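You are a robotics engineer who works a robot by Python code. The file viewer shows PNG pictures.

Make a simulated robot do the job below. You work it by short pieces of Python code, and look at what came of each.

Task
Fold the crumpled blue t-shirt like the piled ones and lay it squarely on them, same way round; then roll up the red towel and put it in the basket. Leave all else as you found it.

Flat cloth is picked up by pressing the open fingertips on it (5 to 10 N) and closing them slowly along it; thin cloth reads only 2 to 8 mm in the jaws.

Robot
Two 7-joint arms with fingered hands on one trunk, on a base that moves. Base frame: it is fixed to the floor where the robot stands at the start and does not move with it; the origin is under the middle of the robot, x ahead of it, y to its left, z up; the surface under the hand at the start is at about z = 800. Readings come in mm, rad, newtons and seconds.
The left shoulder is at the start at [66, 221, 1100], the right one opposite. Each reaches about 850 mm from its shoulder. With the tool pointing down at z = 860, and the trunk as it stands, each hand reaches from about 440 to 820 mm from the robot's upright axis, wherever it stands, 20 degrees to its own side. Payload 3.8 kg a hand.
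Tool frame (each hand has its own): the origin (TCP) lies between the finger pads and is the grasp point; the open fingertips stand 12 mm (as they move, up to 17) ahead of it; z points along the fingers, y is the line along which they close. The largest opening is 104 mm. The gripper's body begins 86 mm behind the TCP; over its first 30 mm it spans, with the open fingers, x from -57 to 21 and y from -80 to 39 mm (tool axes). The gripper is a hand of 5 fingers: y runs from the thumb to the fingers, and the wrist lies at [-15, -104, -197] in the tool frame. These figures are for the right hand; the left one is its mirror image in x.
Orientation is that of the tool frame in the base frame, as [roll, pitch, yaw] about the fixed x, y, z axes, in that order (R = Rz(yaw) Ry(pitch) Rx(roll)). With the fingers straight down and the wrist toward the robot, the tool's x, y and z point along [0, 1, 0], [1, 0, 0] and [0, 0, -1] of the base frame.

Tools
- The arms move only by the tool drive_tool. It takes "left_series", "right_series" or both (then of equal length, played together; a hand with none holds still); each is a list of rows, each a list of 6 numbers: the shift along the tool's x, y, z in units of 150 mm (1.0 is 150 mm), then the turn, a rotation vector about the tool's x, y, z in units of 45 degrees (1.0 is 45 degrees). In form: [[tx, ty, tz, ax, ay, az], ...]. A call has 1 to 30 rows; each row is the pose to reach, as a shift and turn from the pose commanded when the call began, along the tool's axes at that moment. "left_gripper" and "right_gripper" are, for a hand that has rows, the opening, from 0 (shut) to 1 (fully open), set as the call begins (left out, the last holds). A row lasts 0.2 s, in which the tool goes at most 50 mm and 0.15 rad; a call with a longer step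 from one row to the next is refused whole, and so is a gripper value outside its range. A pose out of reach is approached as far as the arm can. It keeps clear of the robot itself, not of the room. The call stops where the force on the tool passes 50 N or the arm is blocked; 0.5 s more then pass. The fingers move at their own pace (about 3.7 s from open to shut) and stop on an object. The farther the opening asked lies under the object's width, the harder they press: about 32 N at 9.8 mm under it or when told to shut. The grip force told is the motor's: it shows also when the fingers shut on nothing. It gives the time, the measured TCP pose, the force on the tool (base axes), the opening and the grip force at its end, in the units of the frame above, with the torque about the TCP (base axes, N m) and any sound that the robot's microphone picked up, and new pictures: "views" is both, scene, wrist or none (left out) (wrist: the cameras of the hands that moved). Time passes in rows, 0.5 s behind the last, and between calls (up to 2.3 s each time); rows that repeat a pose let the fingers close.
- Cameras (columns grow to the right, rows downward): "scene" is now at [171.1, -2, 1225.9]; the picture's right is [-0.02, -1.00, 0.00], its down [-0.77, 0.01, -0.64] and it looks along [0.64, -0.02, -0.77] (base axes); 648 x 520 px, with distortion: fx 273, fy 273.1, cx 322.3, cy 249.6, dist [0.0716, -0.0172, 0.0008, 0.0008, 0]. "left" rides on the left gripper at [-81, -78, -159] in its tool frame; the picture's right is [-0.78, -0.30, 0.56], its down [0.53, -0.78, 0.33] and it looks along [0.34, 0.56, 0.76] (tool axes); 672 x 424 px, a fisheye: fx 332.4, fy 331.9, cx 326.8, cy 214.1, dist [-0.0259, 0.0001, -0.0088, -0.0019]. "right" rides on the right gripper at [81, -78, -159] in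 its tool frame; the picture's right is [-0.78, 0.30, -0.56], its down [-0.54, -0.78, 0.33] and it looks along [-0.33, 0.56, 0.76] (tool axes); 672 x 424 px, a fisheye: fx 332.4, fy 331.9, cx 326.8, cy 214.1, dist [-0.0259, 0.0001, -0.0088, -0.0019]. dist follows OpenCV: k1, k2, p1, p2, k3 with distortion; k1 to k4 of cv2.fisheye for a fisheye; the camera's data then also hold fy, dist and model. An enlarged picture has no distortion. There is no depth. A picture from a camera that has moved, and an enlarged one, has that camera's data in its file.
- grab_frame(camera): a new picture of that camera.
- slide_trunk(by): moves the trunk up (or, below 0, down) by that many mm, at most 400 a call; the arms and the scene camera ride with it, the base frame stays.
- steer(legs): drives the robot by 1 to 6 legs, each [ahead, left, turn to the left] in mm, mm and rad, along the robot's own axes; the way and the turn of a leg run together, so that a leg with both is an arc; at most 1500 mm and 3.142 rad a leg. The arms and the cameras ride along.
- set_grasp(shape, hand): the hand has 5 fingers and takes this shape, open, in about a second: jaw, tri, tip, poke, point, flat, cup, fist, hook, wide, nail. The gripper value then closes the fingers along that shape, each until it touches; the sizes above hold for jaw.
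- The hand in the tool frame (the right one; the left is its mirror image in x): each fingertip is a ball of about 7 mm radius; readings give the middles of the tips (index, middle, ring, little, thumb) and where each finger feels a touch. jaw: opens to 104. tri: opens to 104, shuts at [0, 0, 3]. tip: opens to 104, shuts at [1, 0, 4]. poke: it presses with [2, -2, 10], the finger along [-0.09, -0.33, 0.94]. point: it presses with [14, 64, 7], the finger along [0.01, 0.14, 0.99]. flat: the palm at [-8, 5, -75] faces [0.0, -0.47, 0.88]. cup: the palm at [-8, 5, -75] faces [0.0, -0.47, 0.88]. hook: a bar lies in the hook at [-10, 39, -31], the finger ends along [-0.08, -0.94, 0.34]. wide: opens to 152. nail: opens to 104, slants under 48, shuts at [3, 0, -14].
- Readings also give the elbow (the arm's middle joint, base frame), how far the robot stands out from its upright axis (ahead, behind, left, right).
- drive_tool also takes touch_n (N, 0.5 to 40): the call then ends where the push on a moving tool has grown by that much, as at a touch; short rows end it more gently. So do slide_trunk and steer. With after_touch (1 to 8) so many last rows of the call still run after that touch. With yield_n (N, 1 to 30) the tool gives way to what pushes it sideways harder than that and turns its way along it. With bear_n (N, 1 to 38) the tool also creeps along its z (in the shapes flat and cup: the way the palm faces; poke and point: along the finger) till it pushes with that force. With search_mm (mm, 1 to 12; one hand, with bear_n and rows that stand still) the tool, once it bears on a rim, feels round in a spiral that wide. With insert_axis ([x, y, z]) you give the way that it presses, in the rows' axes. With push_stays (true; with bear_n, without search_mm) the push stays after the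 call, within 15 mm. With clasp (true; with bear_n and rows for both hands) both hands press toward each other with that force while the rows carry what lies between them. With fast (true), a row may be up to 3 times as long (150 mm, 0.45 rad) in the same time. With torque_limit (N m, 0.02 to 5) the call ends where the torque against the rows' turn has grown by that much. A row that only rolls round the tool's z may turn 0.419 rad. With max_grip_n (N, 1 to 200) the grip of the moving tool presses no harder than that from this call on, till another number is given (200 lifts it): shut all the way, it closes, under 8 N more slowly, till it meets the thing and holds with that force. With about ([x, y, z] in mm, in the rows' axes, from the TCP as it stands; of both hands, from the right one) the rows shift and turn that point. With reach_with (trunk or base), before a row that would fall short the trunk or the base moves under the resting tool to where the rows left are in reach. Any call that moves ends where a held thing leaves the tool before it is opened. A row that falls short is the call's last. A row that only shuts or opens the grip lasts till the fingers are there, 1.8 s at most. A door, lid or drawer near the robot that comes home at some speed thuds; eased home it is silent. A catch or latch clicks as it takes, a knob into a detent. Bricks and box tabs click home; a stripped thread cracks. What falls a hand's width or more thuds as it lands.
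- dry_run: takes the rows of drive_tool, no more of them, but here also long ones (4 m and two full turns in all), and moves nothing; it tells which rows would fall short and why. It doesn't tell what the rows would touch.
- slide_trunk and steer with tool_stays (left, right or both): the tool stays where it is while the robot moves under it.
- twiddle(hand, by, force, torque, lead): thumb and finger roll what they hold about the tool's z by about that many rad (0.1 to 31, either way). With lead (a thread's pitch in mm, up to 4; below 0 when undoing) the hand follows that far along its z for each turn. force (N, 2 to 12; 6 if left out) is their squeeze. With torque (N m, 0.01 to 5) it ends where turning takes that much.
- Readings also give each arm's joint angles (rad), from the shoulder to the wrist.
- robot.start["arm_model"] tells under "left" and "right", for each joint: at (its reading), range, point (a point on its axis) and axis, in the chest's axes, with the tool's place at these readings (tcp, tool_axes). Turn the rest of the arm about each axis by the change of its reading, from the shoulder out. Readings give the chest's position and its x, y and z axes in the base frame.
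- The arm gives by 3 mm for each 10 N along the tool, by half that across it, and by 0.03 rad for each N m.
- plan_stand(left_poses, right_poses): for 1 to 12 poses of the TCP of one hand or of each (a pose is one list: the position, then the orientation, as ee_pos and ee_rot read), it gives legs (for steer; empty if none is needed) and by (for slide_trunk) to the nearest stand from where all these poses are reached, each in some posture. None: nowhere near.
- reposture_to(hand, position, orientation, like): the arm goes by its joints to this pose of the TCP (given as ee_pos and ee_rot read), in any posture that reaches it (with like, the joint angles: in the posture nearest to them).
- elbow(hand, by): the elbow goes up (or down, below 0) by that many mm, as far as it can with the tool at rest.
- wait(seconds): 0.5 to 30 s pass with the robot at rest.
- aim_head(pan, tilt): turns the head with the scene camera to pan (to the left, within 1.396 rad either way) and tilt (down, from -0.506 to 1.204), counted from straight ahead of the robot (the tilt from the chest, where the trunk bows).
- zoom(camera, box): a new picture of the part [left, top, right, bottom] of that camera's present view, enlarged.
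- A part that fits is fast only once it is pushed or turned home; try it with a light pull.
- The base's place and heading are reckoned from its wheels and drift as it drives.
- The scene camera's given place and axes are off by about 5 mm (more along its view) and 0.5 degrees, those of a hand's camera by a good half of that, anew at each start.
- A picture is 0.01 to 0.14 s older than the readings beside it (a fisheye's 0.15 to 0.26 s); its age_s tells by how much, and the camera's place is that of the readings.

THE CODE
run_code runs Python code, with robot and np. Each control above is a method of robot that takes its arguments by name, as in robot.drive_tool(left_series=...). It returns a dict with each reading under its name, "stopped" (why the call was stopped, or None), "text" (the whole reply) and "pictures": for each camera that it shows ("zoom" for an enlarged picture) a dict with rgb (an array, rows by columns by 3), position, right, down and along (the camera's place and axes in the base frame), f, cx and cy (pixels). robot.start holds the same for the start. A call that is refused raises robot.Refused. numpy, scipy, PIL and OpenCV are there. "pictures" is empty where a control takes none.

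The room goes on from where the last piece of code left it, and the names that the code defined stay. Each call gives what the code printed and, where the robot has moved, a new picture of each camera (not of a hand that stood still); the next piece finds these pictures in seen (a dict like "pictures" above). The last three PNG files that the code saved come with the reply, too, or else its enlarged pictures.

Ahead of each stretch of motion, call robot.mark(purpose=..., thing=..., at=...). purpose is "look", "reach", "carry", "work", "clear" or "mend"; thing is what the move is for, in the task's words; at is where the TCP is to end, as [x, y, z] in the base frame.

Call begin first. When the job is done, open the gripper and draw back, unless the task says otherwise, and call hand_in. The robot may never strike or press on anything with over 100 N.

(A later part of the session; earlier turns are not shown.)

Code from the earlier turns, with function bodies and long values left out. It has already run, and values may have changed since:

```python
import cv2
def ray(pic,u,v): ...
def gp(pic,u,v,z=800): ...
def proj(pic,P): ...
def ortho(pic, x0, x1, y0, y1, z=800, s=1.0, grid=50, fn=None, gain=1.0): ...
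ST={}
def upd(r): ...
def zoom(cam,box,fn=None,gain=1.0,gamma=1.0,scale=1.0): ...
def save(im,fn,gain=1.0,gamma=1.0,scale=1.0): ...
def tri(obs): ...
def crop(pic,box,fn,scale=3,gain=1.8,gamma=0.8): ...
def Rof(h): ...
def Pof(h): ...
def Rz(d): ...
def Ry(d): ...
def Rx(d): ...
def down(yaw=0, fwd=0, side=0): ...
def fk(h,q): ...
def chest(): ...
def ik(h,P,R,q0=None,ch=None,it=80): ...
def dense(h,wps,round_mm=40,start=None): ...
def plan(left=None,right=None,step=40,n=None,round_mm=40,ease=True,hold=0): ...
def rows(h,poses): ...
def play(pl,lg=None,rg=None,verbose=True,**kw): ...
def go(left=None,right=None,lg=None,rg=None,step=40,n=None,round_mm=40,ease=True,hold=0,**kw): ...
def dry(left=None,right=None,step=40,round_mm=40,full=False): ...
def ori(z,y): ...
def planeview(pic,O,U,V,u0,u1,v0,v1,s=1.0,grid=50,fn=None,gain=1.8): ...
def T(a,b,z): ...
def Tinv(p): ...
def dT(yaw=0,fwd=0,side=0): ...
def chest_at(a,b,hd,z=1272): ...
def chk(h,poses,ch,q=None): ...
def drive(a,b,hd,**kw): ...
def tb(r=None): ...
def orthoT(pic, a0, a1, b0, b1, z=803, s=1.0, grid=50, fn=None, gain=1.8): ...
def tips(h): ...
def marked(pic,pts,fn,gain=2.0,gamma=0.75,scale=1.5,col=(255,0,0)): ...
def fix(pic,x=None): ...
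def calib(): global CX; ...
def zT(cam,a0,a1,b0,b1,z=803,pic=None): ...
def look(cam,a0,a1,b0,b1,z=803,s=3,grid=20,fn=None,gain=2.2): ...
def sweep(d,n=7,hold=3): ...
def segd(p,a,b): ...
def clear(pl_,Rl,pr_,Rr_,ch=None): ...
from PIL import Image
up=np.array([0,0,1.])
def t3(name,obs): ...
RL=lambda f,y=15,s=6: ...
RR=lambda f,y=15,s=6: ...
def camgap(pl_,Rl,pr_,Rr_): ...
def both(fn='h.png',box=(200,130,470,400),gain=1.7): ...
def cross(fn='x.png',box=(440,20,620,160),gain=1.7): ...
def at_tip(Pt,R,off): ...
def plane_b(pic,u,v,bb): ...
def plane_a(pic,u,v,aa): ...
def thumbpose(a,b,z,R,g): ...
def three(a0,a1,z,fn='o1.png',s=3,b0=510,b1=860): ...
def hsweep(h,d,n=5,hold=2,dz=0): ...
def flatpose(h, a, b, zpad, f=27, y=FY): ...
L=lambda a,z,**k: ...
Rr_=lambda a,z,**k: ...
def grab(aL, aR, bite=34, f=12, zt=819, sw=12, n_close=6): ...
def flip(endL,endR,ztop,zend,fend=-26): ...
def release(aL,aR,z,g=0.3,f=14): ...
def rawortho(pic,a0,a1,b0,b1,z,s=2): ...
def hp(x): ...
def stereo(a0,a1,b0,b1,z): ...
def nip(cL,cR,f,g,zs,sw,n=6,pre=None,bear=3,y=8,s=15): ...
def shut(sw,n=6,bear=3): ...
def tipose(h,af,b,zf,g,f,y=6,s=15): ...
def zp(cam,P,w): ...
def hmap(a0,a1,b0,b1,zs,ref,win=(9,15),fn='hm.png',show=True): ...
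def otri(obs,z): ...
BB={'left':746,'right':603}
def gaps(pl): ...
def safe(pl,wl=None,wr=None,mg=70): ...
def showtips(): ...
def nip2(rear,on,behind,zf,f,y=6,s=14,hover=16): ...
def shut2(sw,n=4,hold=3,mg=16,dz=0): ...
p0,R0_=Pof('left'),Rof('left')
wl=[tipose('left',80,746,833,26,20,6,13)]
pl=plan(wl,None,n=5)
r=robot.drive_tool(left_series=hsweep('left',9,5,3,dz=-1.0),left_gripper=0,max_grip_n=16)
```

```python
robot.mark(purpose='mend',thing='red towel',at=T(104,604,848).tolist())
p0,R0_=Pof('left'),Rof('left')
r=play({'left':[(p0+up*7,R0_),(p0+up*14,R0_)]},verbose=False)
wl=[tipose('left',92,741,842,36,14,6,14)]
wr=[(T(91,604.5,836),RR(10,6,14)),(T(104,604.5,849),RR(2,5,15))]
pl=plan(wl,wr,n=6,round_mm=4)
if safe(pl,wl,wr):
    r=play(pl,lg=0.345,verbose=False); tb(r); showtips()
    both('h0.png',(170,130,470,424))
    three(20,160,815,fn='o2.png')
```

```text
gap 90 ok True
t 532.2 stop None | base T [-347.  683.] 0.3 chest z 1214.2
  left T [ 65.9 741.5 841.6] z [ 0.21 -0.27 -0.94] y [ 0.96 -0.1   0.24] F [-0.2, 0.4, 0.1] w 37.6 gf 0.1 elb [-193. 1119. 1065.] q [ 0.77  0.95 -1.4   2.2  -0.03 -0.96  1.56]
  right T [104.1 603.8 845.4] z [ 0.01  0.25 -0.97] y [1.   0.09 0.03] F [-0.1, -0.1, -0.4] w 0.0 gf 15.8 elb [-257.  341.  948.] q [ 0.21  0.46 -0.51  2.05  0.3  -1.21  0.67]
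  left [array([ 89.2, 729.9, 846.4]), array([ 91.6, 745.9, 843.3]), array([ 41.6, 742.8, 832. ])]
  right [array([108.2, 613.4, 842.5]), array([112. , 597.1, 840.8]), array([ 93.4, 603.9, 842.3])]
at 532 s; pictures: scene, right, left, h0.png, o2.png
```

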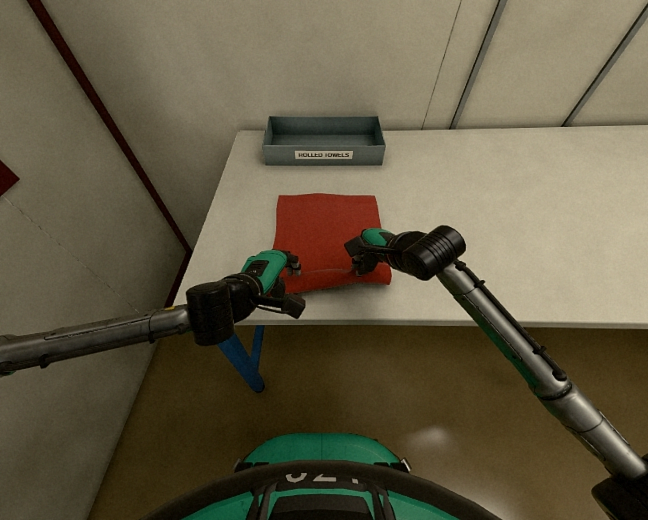

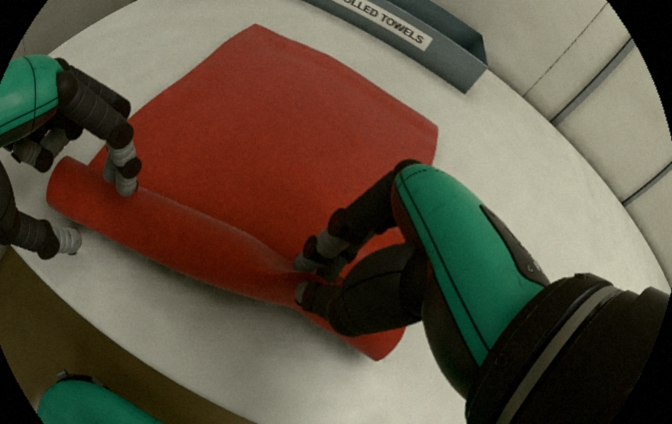

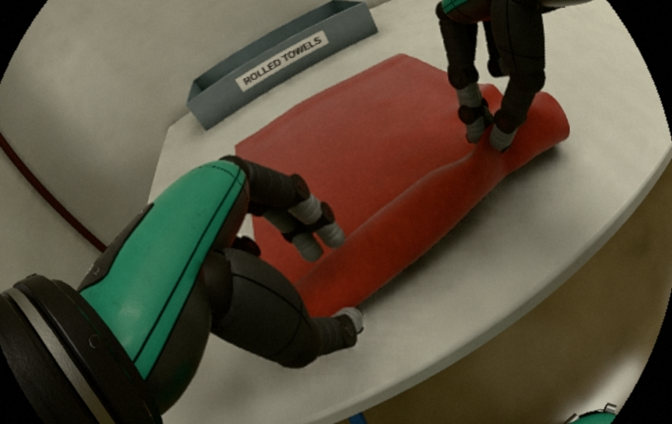

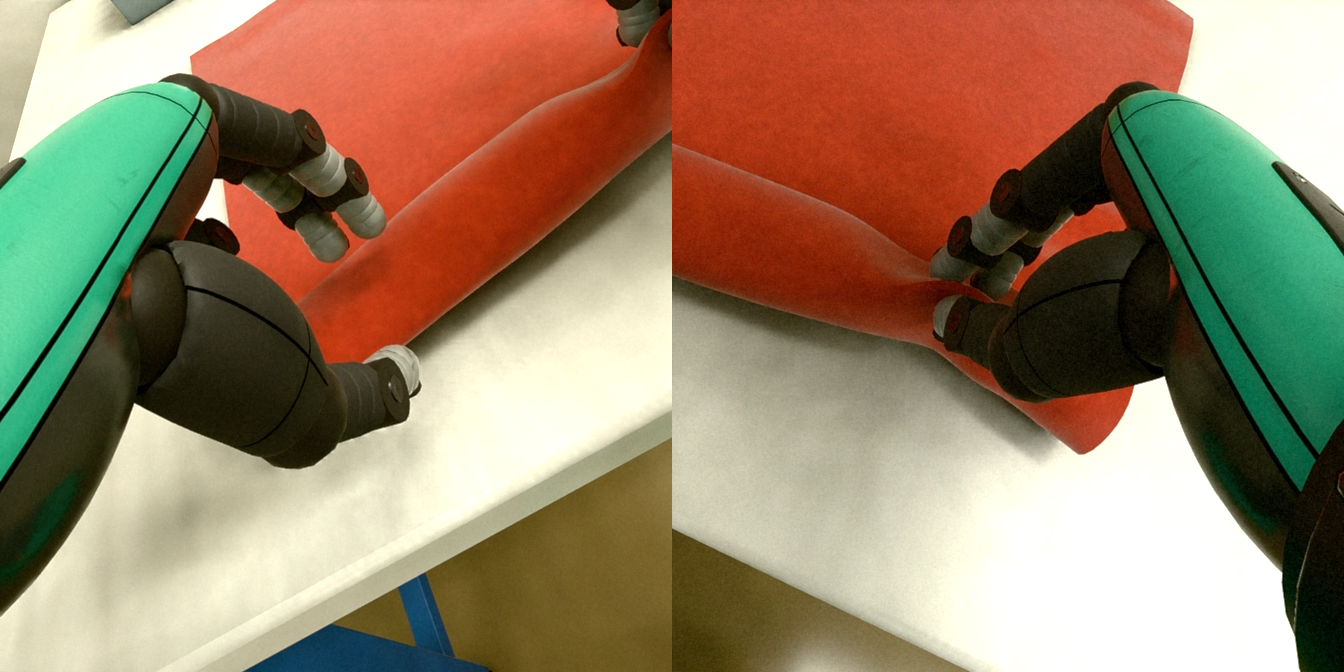

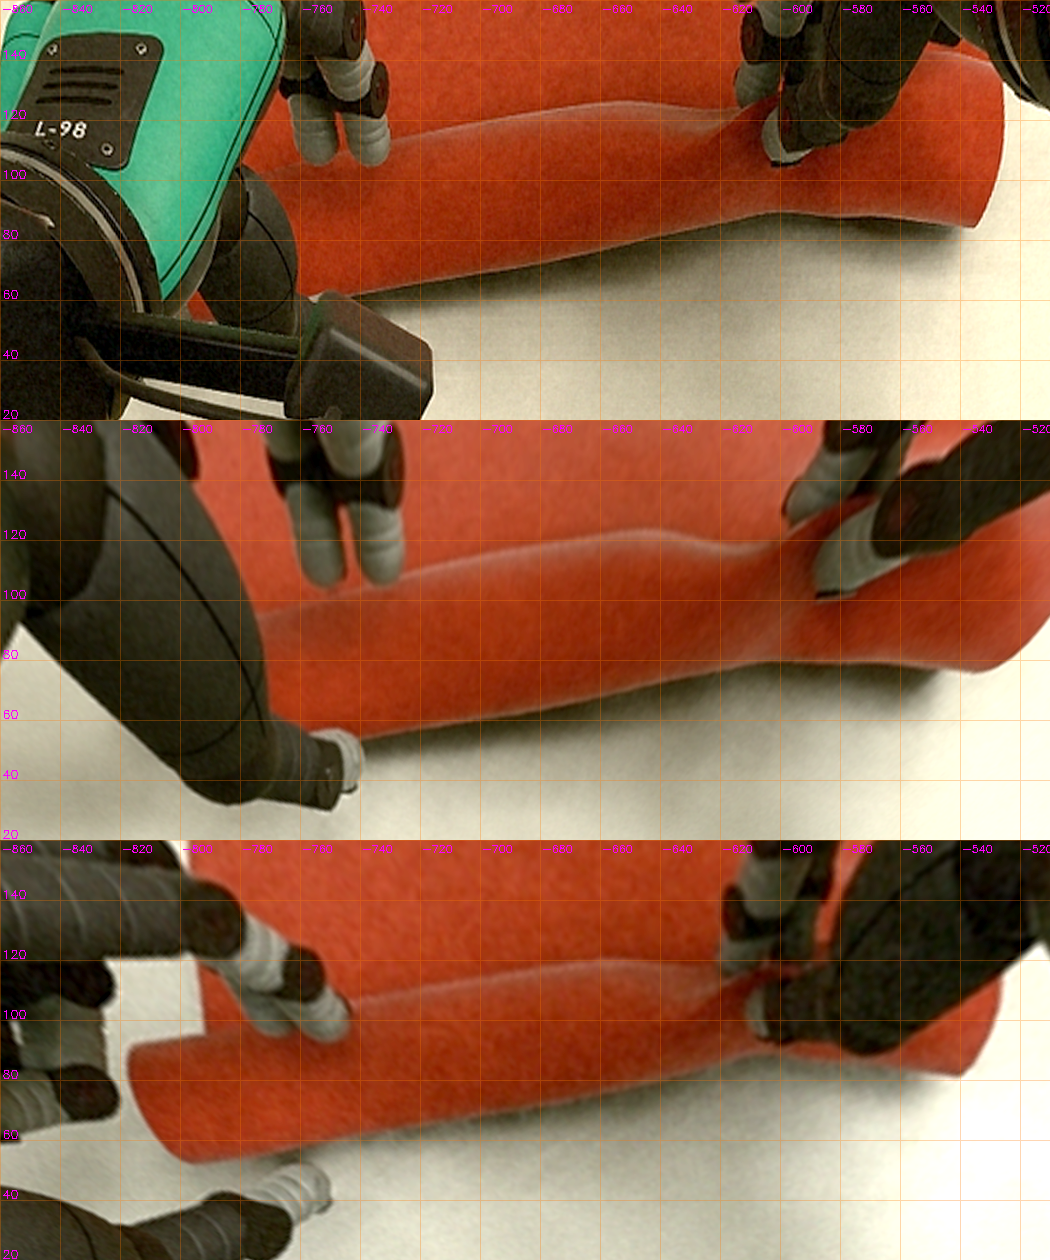

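```python
robot.mark(purpose='reach',thing='red towel',at=T(72,740,820).tolist())
wl=[tipose('left',92,740,832,30,16,2,14),tipose('left',92,740,819.8,30,16,2,14)]
pl=plan(wl,None,n=4,round_mm=4); print([round(camgap(a[0],a[1],Pof('right'),Rof('right'))) for a in pl['left']])
r=play(pl,lg=0.29,verbose=False); tb(r); showtips()
gs=[(25,16),(19.5,15),(16,14),(15,14)]
r=play({'left':[tipose('left',93,740,819.5,g,f,2,14) for g,f in gs]},lg=0.14,verbose=False); tb(r); showtips()
both('h0.png',(230,170,450,390)); cross('x.png',(440,70,600,230))
```

```text
[110, 109, 110, 114]
t 533.7 stop None | base T [-347.  683.] 0.3 chest z 1214.2
  left T [ 68.3 739.7 819.8] z [ 0.26 -0.25 -0.93] y [ 0.96 -0.04  0.28] F [-0.2, -0.2, 0.6] w 30.0 gf 0.1 elb [-196. 1108. 1046.] q [ 0.7   0.89 -1.4   2.14 -0.18 -1.    1.64]
  right T [104.1 604.  845.9] z [ 0.01  0.25 -0.97] y [1.   0.09 0.03] F [0.0, -0.1, -0.4] w 0.0 gf 16.0 elb [-257.  341.  948.] q [ 0.21  0.46 -0.51  2.05  0.3  -1.21  0.67]
  left [array([ 89.9, 729.9, 824.9]), array([ 91.5, 746.6, 820.7]), array([ 47.6, 739.3, 810.8])]
  right [array([108.1, 613.6, 843. ]), array([112.6, 597.1, 840.4]), array([ 94.6, 603.9, 840.8])]
t 535.0 stop None | base T [-347.  683.] 0.3 chest z 1214.2
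  left T [ 77.  740.  822.4] z [ 0.22 -0.25 -0.94] y [ 0.97 -0.03  0.24] F [0.1, 0.1, 0.8] w 12.9 gf 3.8 elb [-190. 1105. 1048.] q [ 0.73  0.88 -1.38  2.13 -0.09 -1.    1.6 ]
  right T [104.1 604.  845.8] z [ 0.01  0.25 -0.97] y [1.   0.09 0.03] F [-0.3, 0.1, -0.4] w 0.0 gf 16.1 elb [-257.  341.  948.] q [ 0.21  0.46 -0.51  2.05  0.3  -1.21  0.67]
  left [array([ 88.5, 730.1, 823.8]), array([ 90.2, 747.5, 820. ]), array([ 68.1, 738.6, 818.5])]
  right [array([108.1, 613.6, 842.9]), array([112.6, 597.1, 840.3]), array([ 94.6, 603.9, 840.7])]
at 535 s; pictures: scene, left, h0.png, x.png
```

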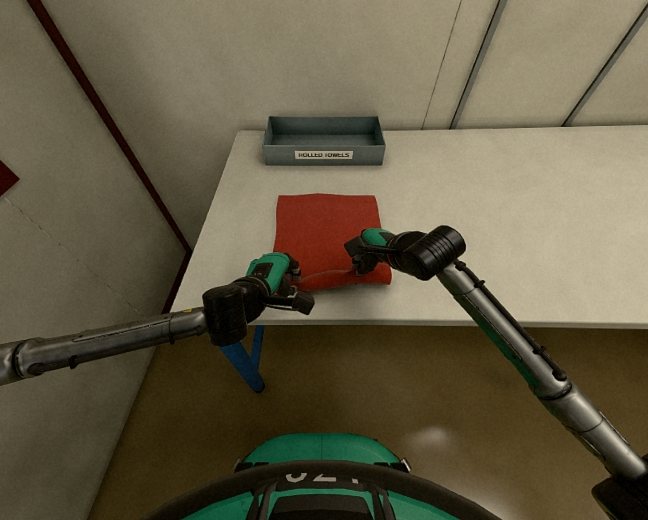

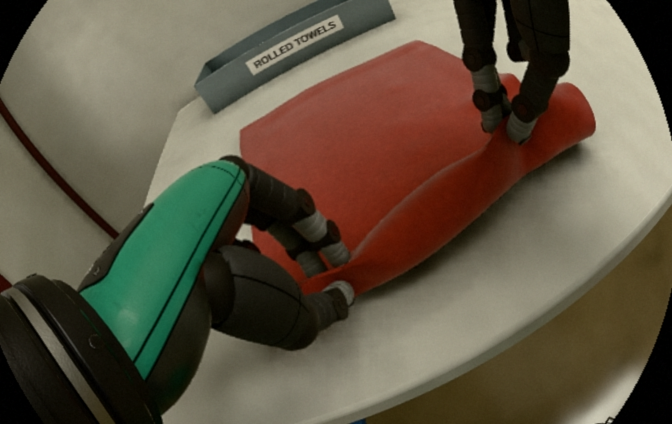

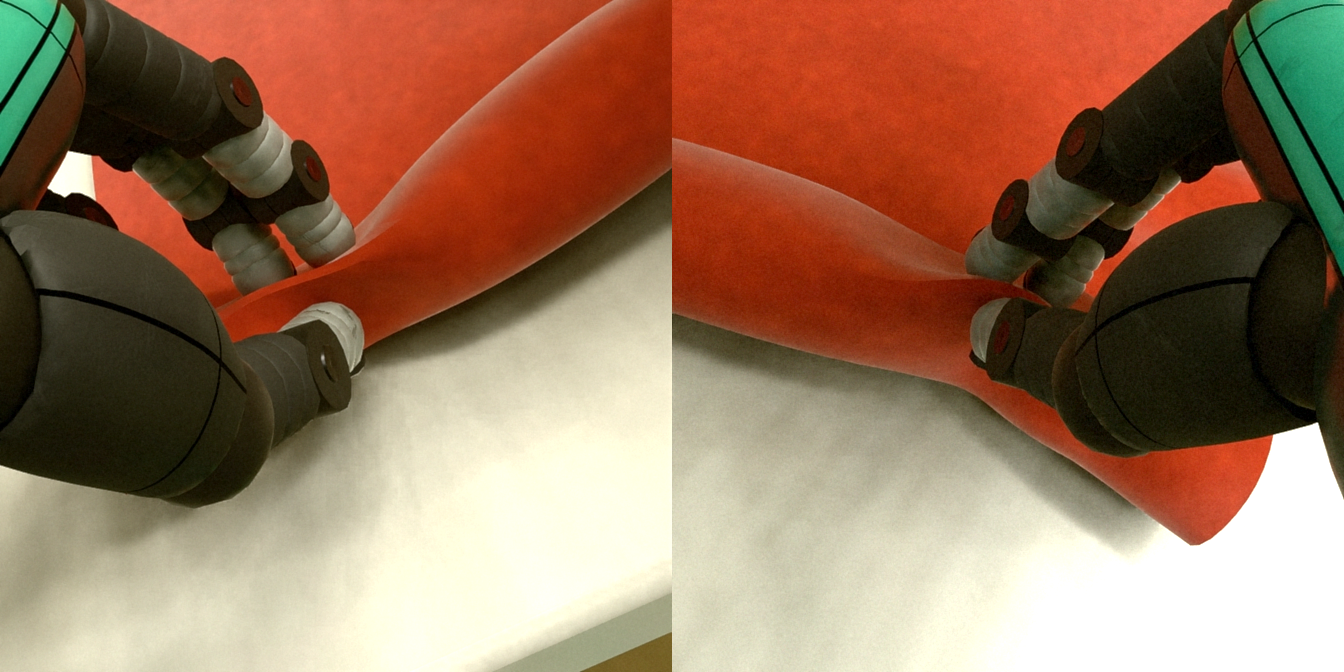

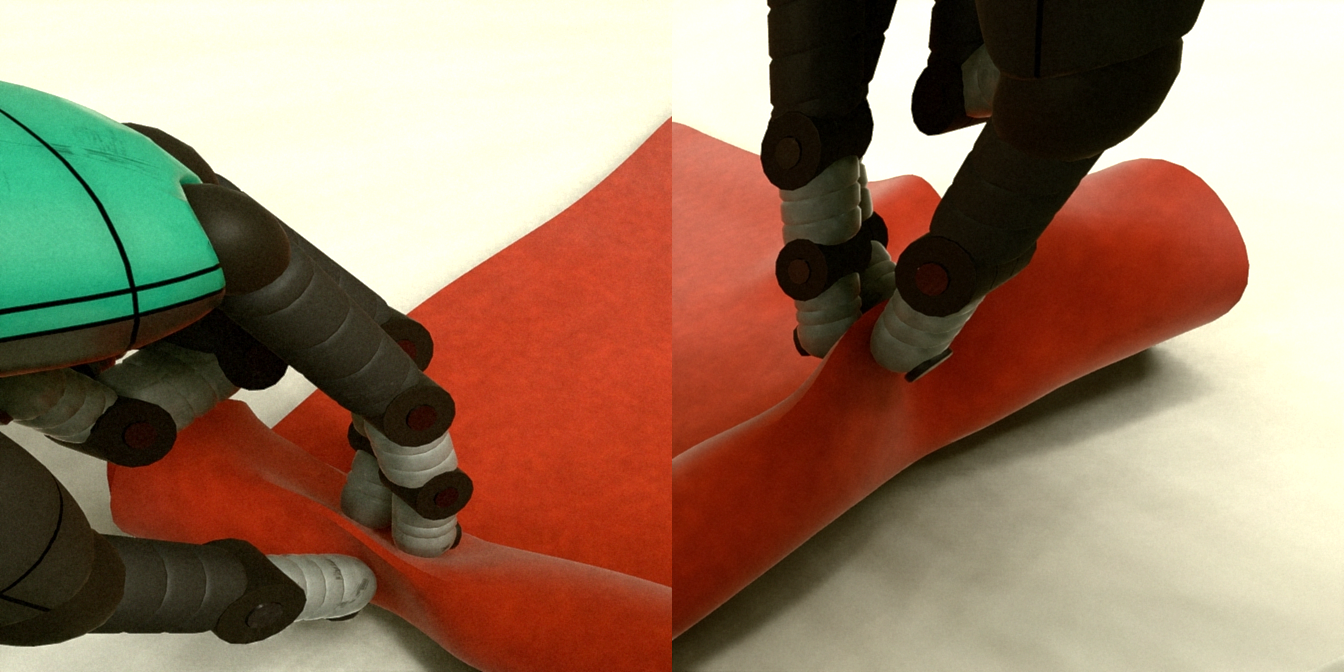

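```python
r=robot.drive_tool(left_series=hsweep('left',4,3,2),left_gripper=0,max_grip_n=16); upd(r); tb(r); showtips()
wl=[(T(90,740,834),RL(4,3,14)),(T(104,740,840),RL(-10,3,15)),(T(119,740,835),RL(-25,2,16)),(T(128,740,825),RL(-36,2,16))]
wr=[(T(110,604,845),RR(-3,4,15)),(T(121,604,843),RR(-13,3,16)),(T(134,604,836),RR(-26,2,17)),(T(142,604,826),RR(-36,2,17))]
pl=plan(wl,wr,n=9,round_mm=5)
if safe(pl,wl,wr):
    robot.mark(purpose='work',thing='red towel',at=wr[-1][0].tolist())
    r=play(pl,verbose=False); tb(r); showtips()
    both('h0.png',(170,130,470,424))
    three(50,190,815,fn='o2.png')
```

```text
t 536.2 stop None | base T [-347.  683.] 0.3 chest z 1214.2
  left T [ 81.  739.9 822.4] z [ 0.22 -0.25 -0.94] y [ 0.97 -0.03  0.24] F [-0.5, 0.2, 1.4] w 7.2 gf 16.3 elb [-188. 1104. 1048.] q [ 0.73  0.87 -1.38  2.12 -0.08 -1.    1.6 ]
  right T [104.  604.  845.5] z [ 0.01  0.25 -0.97] y [1.   0.09 0.03] F [-0.2, 0.0, -0.3] w 0.0 gf 15.9 elb [-257.  341.  948.] q [ 0.21  0.46 -0.51  2.05  0.3  -1.21  0.67]
  left [array([ 91.2, 730.4, 822.8]), array([ 91.6, 747.9, 820.6]), array([ 72.8, 738.4, 818.9])]
  right [array([108. , 613.6, 842.6]), array([112.5, 597.1, 840. ]), array([ 94.5, 603.9, 840.4])]
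gap 70 ok True
t 539.3 stop None | base T [-347.  683.] 0.3 chest z 1213.1
  left T [128.3 739.7 824.2] z [-0.57 -0.25 -0.78] y [ 0.81 -0.03 -0.59] F [-0.3, 0.0, 1.4] w 5.7 gf 15.9 elb [ -90. 1024. 1078.] q [ 1.1   0.54 -1.28  1.4   1.25 -1.3   0.92]
  right T [142.8 604.3 826.3] z [-0.57  0.27 -0.77] y [ 0.81  0.03 -0.59] F [-0.9, -0.1, 0.7] w 0.0 gf 15.2 elb [-133.  410.  986.] q [ 0.68  0.21 -0.48  1.35  0.64 -1.68  0.6 ]
  left [array([133.7, 730.3, 819. ]), array([131.8, 747.7, 816.1]), array([117.4, 737.7, 828.9])]
  right [array([143.9, 612.1, 821.5]), array([144. , 597.3, 816.5]), array([132.4, 603.4, 828.6])]
at 539 s; pictures: scene, right, left, h0.png, o2.png
```

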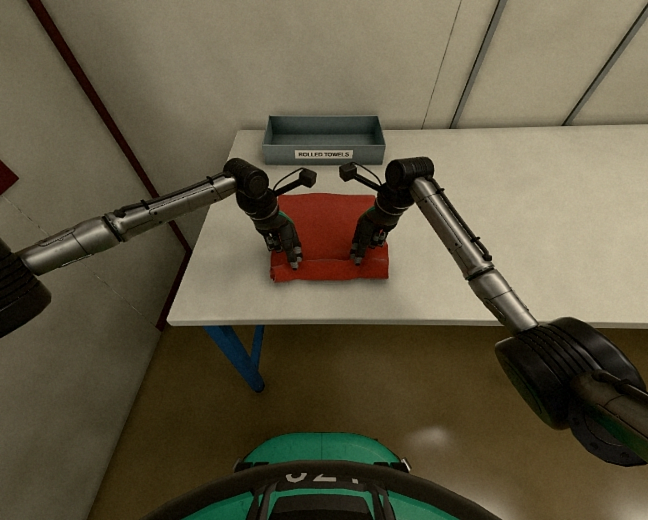

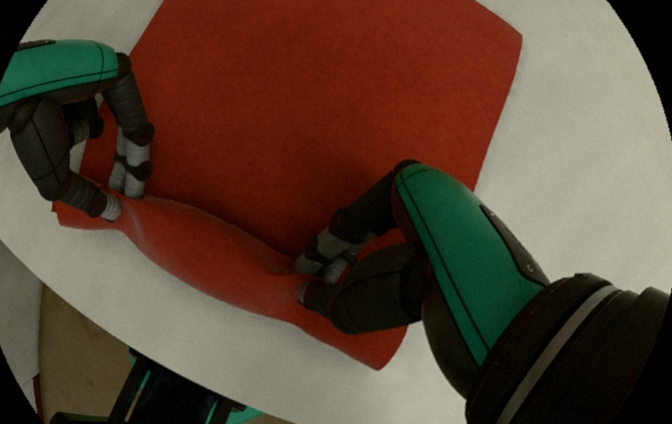

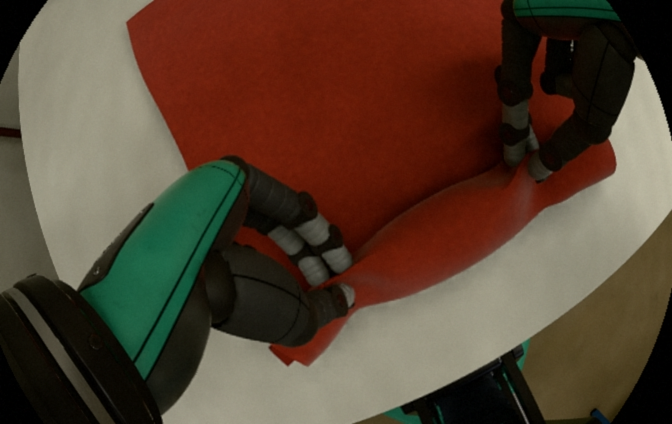

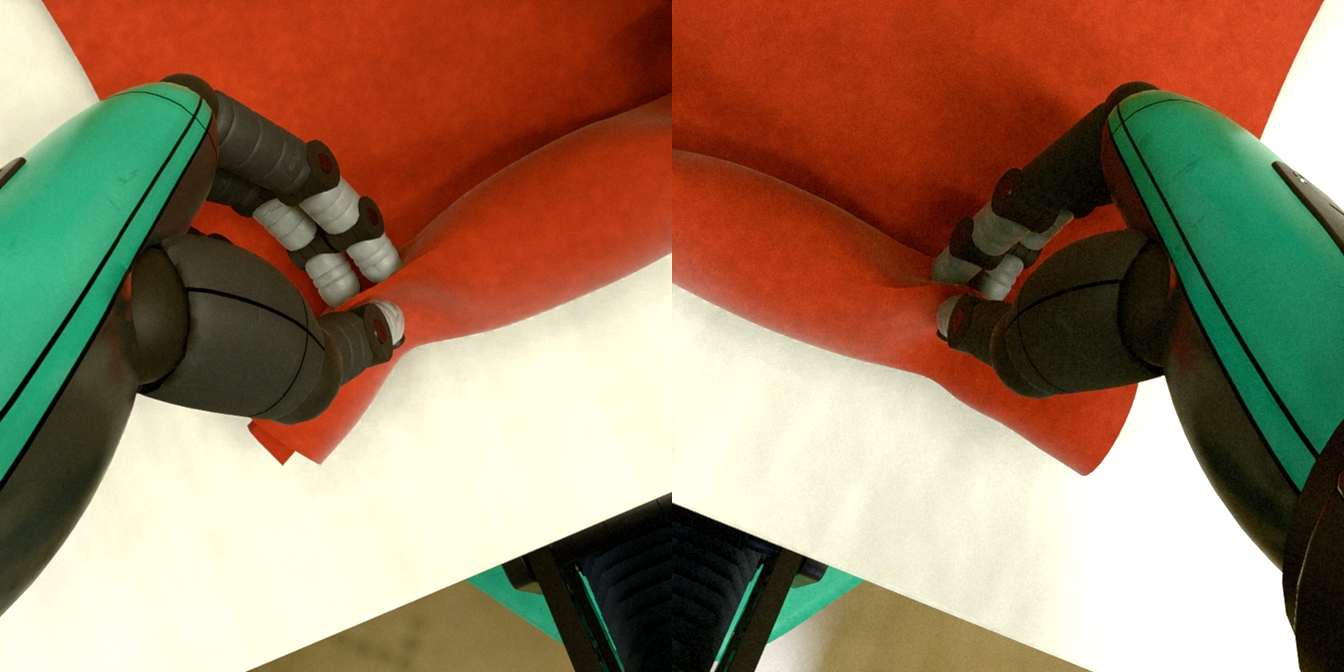

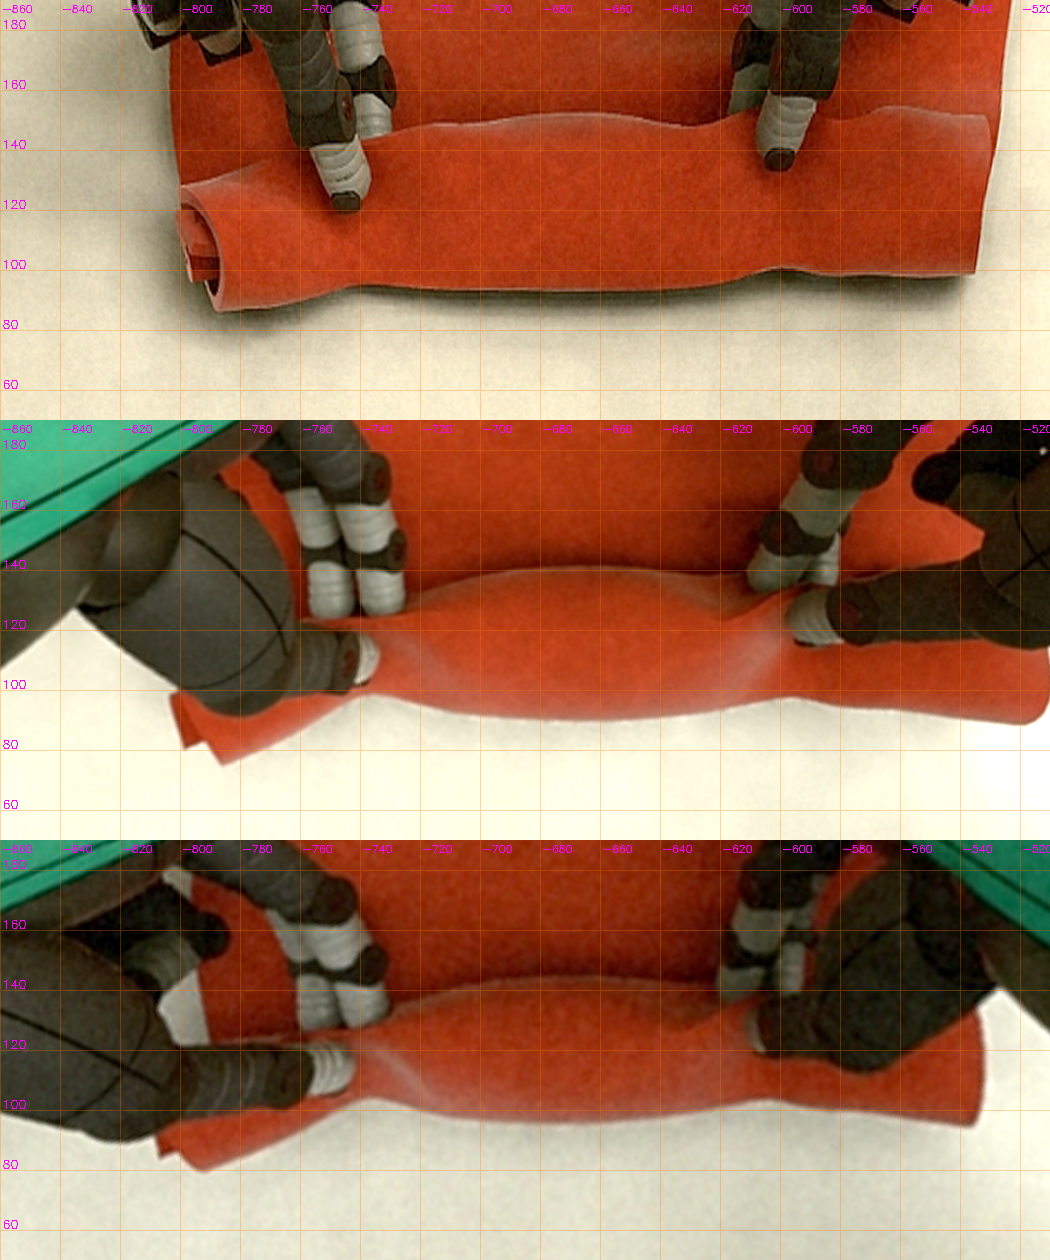

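```python
p=zoom('scene',[262,256,294,288]); Image.fromarray(cv2.resize((255*np.clip(p['rgb']/255*2.0,0,1)**0.7).astype(np.uint8),(650,650))).save('x.png')
def release2(rear,on=22,behind=11,f=24,y=5,s=13,zh=846,lift=20):
    g=on+behind-15.3
    fw=T(1,0,0)-T(0,0,0); W={}; P0={h:Pof(h) for h in('left','right')}
    for h,RF in(('left',RL),('right',RR)):
        W[h]=[(P0[h]+fw*6+up*lift,RF(-24,3,17)),tipose(h,rear[h]+on,BB[h],zh,g,f,y,s)]
        mid=(W[h][0][0]+W[h][1][0])/2; mid[2]=max(W[h][0][0][2],W[h][1][0][2])+5
        W[h].insert(1,(mid,RF((f-24)/2,4,16)))
    pl=plan(W['left'],W['right'],22,round_mm=8)
    for h in pl:
        m=len(pl[h]); pl[h]=[(P0[h]+fw*k*0.7+up*k,Rof(h)) for k in(1.2,3)]+[(q+(fw*2.1+up*3)*(1-(i+1)/m),R) for i,(q,R) in enumerate(pl[h])]
    if not safe(pl,W['left'],W['right'],mg=68): return None
    robot.mark(purpose='reach',thing='red towel',at=W['right'][-1][0].tolist())
    r=play(pl,lg=g/104,rg=g/104,verbose=False); tb(r); showtips(); return r
BB={'left':745,'right':600}
r=release2({'left':90,'right':99},on=28,behind=11)
if r: three(50,190,815,fn='o2.png')
```

```text
gap 70 ok True
t 543.7 stop None | base T [-347.  683.] 0.3 chest z 1213.7
  left T [ 96.9 745.2 843.8] z [ 0.37 -0.26 -0.89] y [ 0.91 -0.08  0.4 ] F [-0.4, 0.2, 0.2] w 25.1 gf 0.0 elb [-200. 1112. 1048.] q [ 0.68  0.91 -1.35  2.13 -0.29 -0.93  1.64]
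  right T [106.4 600.2 843.4] z [ 0.38  0.26 -0.89] y [0.91 0.08 0.41] F [-0.2, 0.0, -0.4] w 24.3 gf 0.0 elb [-328.  337.  943.] q [-0.06  0.47 -0.49  2.12 -0.13 -0.75  0.77]
  left [array([114. , 733.6, 849.4]), array([116.4, 750.8, 846.2]), array([ 80.1, 746.6, 832.9])]
  right [array([123.2, 610.5, 849.7]), array([126.8, 593.9, 845.9]), array([ 89.5, 599.9, 832.6])]
at 544 s; pictures: scene, right, left, x.png, o2.png
```

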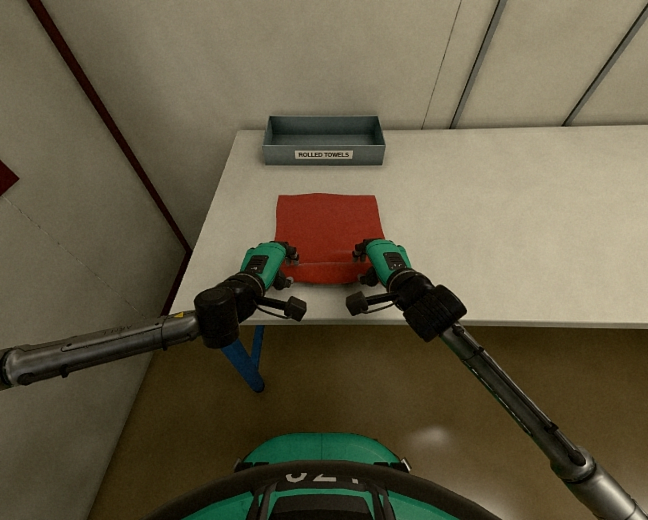

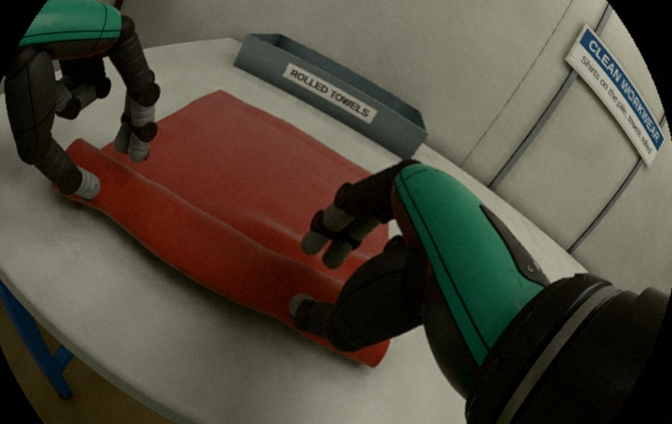

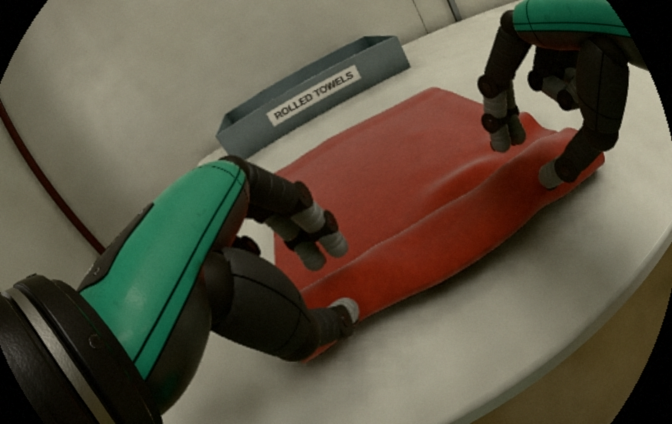

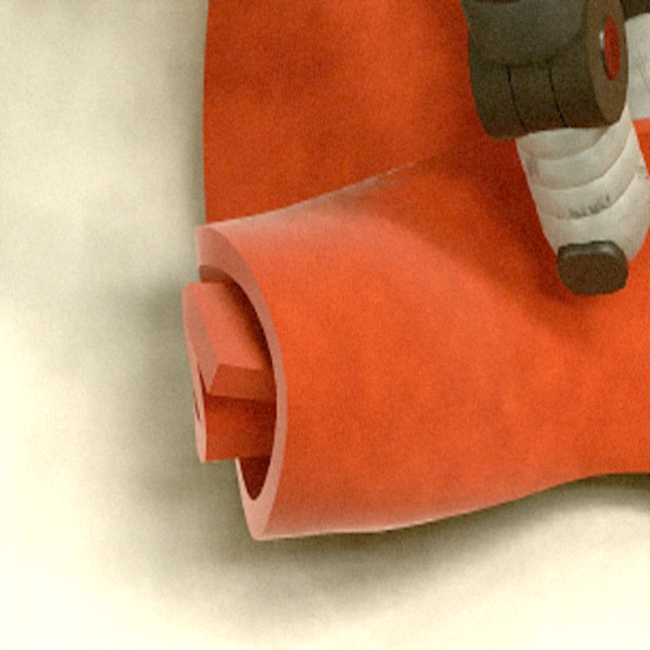

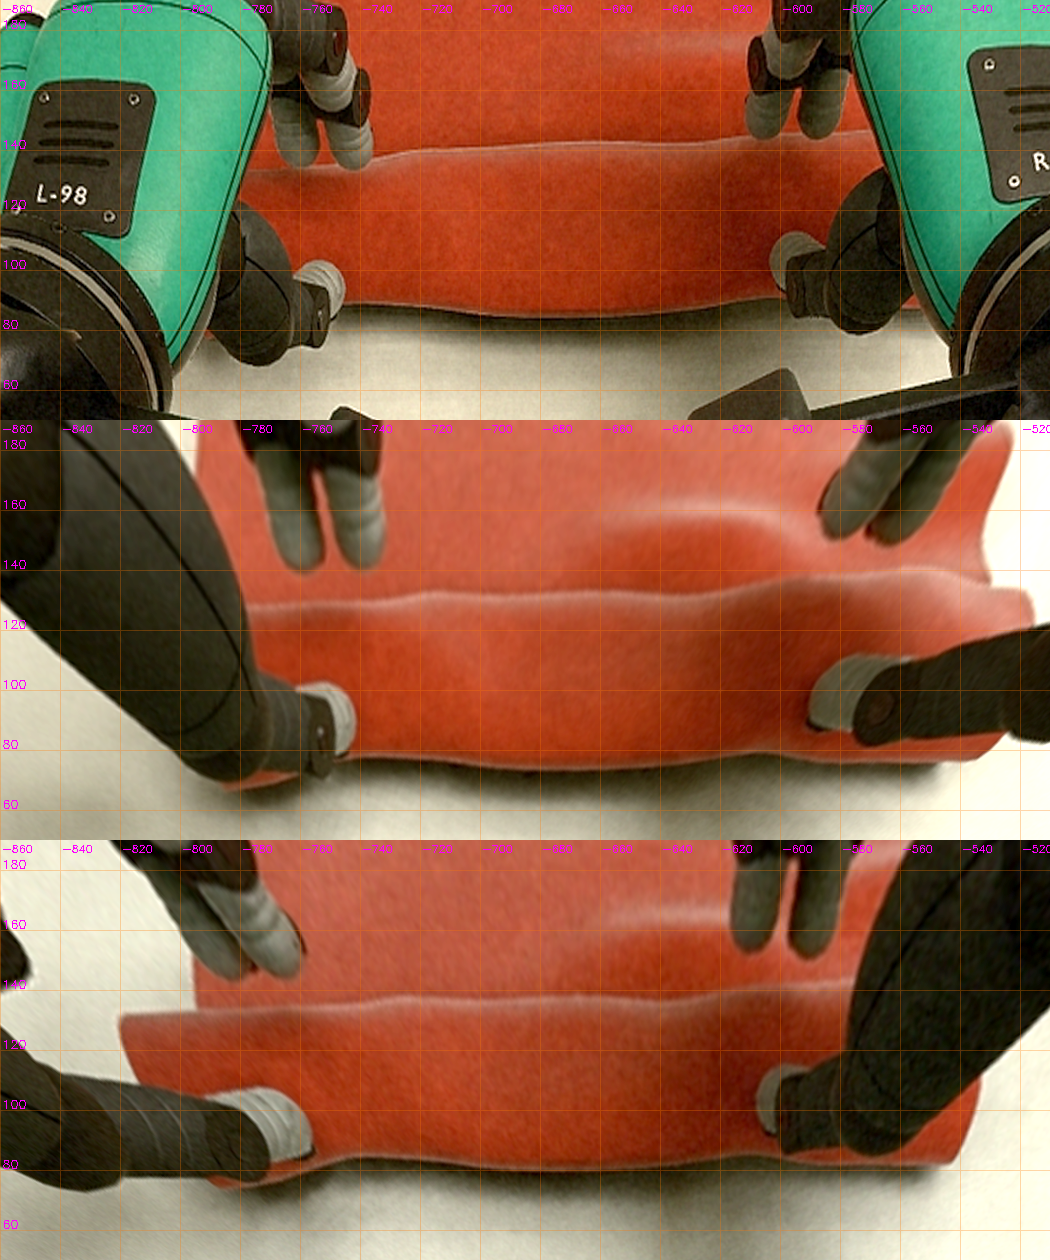

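```python
def scoop(rear,on,behind,f,zt=808.6,y=5,s=13,f2=None,zf2=None,g2=15,back=1):
    L=(on+behind)/np.cos(np.radians(f)); g=L-15.3
    zf=zt+L*np.sin(np.radians(f))*np.cos(np.radians(s))-2.6
    W={h:[tipose(h,rear[h]+on-3,BB[h],zf+14,g,f,y,s),tipose(h,rear[h]+on,BB[h],zf,g,f,y,s)] for h in('left','right')}
    pl=plan(W['left'],W['right'],9,round_mm=5)
    print('g',round(g,1),'zf',round(zf,1))
    if not safe(pl,W['left'],W['right']): return None
    robot.mark(purpose='reach',thing='red towel',at=W['right'][-1][0].tolist())
    r=play(pl,lg=g/104,rg=g/104,verbose=False); tb(r); showtips()
    f2=f if f2 is None else f2; zf2=zf if zf2 is None else zf2
    n=int(np.ceil((g-g2)/5.5))+1; us=[min(1,(i+1)/(n-0.7)) for i in range(n)]
    pl={h:[tipose(h,rear[h]+on-back*u,BB[h],zf+(zf2-zf)*u,g+(g2-g)*u,f+(f2-f)*u,y,s) for u in us] for h in('left','right')}
    r=play(pl,lg=g2/104,rg=g2/104,verbose=False); tb(r); showtips(); return r
r=scoop({'left':81,'right':87},25,11,28,zf2=822.5,g2=14)
both('h0.png',(230,170,450,390)); cross('x.png',(440,70,600,230))
```

```text
g 25.5 zf 824.7
gap 84 ok True
t 545.3 stop None | base T [-347.  683.] 0.3 chest z 1213.7
  left T [ 85.4 744.8 821.2] z [ 0.44 -0.27 -0.86] y [ 0.88 -0.08  0.47] F [-0.5, 0.3, 0.6] w 26.6 gf 0.0 elb [-212. 1109. 1037.] q [ 0.61  0.9  -1.38  2.09 -0.53 -0.9   1.77]
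  right T [ 91.1 599.6 821.2] z [ 0.43  0.26 -0.86] y [0.88 0.08 0.46] F [-0.2, -0.2, 0.5] w 26.2 gf 0.0 elb [-358.  345.  942.] q [-0.18  0.44 -0.46  2.09 -0.28 -0.59  0.81]
   | right_touch: [-, -, -, -, [-5.3, -23.4, 10.8]]
  left [array([102.7, 733.1, 829.2]), array([105.8, 751.2, 826. ]), array([ 68.5, 745.5, 808.7])]
  right [array([108.9, 610.4, 828.6]), array([111.8, 594. , 825.3]), array([ 74.3, 598.5, 808.8])]
t 546.7 stop None | base T [-347.  683.] 0.3 chest z 1213.6
  left T [ 89.1 745.1 820. ] z [ 0.44 -0.26 -0.86] y [ 0.88 -0.08  0.47] F [-0.5, 0.2, 0.2] w 11.0 gf 3.0 elb [-210. 1108. 1036.] q [ 0.61  0.89 -1.38  2.08 -0.52 -0.9   1.76]
  right T [ 94.4 599.7 820.4] z [ 0.44  0.27 -0.86] y [0.88 0.08 0.47] F [-0.1, 0.0, -0.2] w 14.1 gf 4.7 elb [-358.  346.  942.] q [-0.17  0.43 -0.46  2.07 -0.28 -0.57  0.81]
  left [array([ 95.2, 735.8, 823. ]), array([101. , 751.8, 821.9]), array([ 83.5, 744. , 816.8])]
  right [array([103.4, 608.3, 824.1]), array([107.3, 592.7, 821.6]), array([ 86.9, 599.9, 816.6])]
at 547 s; pictures: scene, right, left, h0.png, x.png
```

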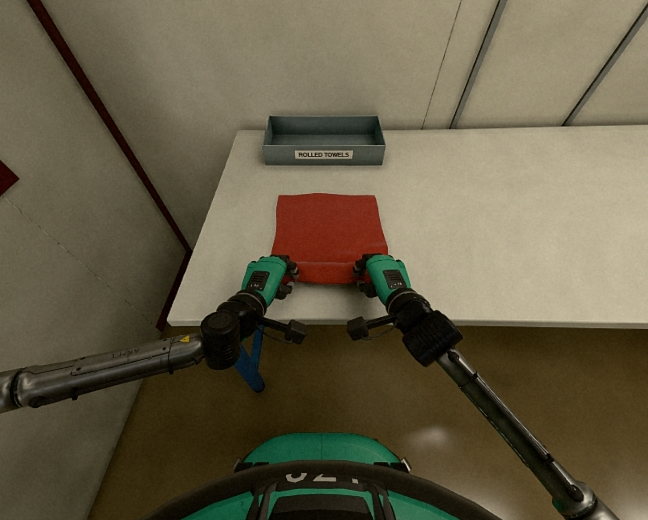

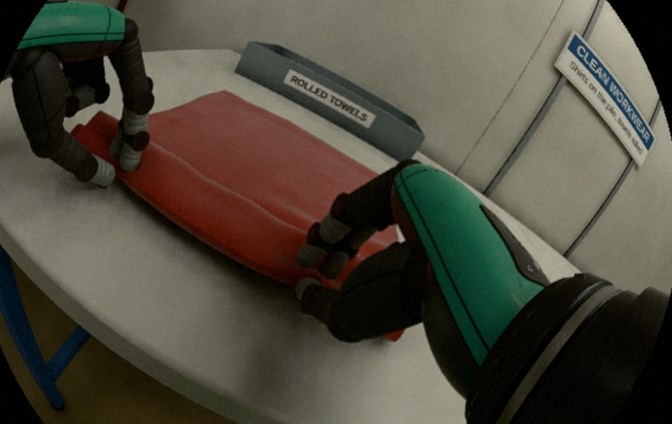

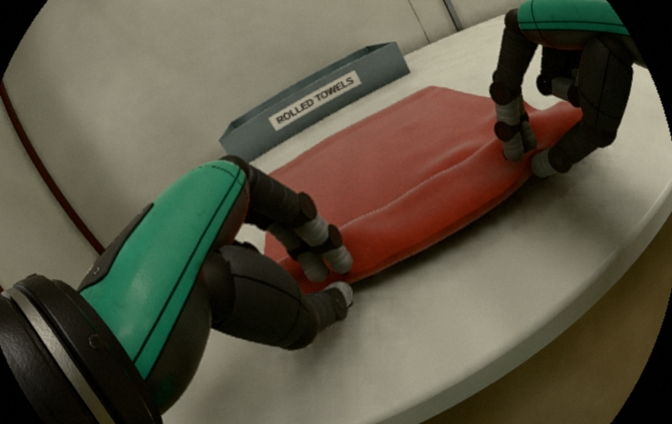

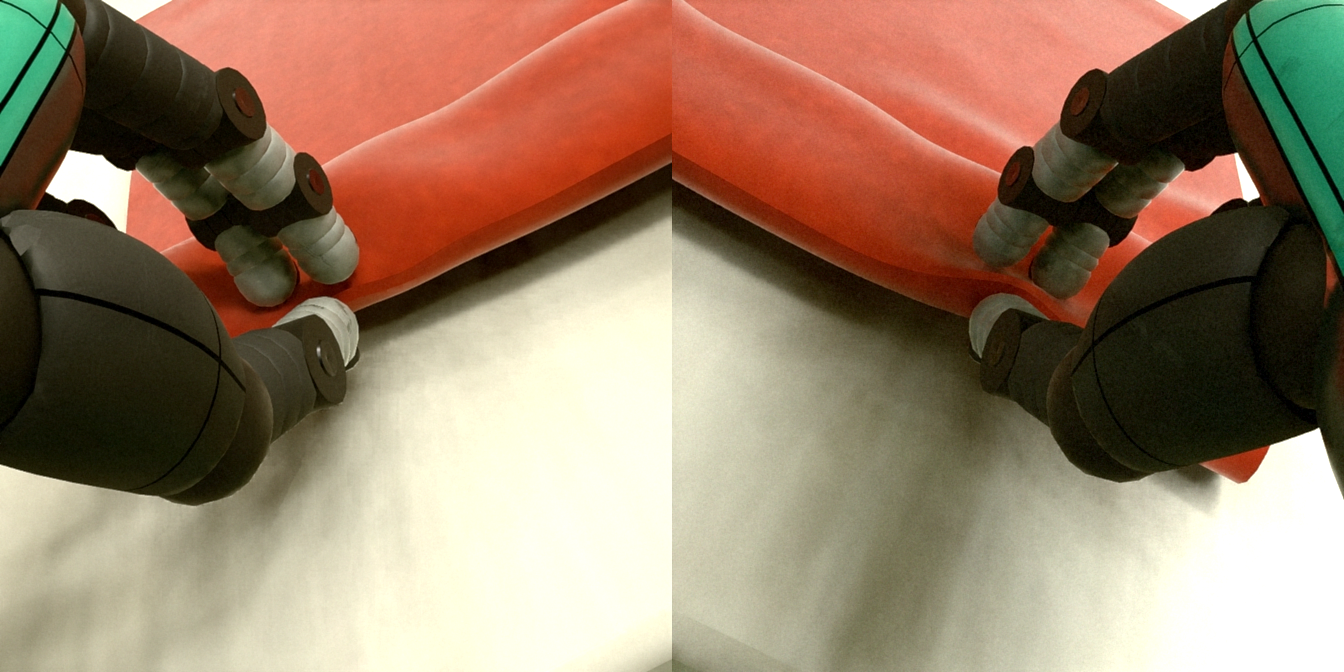

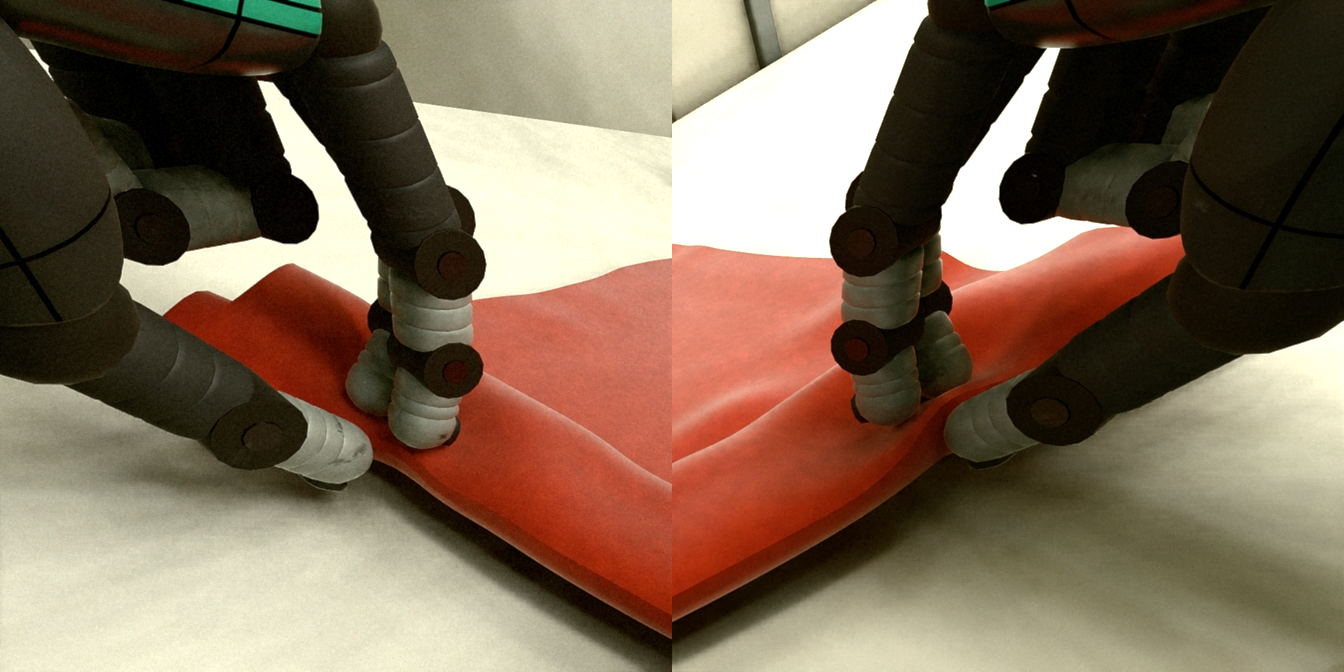

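```python
robot.mark(purpose='mend',thing='red towel',at=T(104,600,822).tolist())
rear={'left':86,'right':91}
L=47.5; g=L-15.3; f=20
W={h:[tipose(h,rear[h]+22,BB[h],830,20,26,5,13),tipose(h,rear[h]+33,BB[h],832,g,f,5,13),tipose(h,rear[h]+34,BB[h],821.6,g,f,5,13)] for h in('left','right')}
pl=plan(W['left'],W['right'],n=7,round_mm=3)
if safe(pl,W['left'],W['right']):
    r=play(pl,lg=g/104,rg=g/104,verbose=False); tb(r); showtips()
    both('h0.png',(230,170,450,390))
    three(50,190,812,fn='o2.png')
```

```text
gap 82 ok True
t 549.1 stop None | base T [-347.  683.] 0.3 chest z 1213.7
  left T [ 95.5 745.1 820.2] z [ 0.32 -0.25 -0.91] y [ 0.93 -0.08  0.35] F [-0.1, 0.2, 0.2] w 33.1 gf 0.1 elb [-196. 1107. 1045.] q [ 0.69  0.89 -1.37  2.08 -0.25 -0.9   1.63]
  right T [100.6 600.4 819.7] z [ 0.31  0.25 -0.91] y [0.94 0.08 0.34] F [-0.6, -0.2, 1.2] w 33.1 gf 0.1 elb [-325.  338.  942.] q [-0.05  0.46 -0.5   2.07 -0.09 -0.77  0.75]
   | right_touch: [-, -, -, -, [-5.3, -26.8, 11.2]]
  left [array([116.3, 733.6, 826.9]), array([119.6, 749.6, 823. ]), array([ 73.6, 746.1, 808.7])]
  right [array([121.3, 611.8, 826.1]), array([124.6, 595.8, 822.1]), array([ 79. , 598.8, 808.8])]
at 549 s; pictures: scene, right, left, h0.png, o2.png
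```

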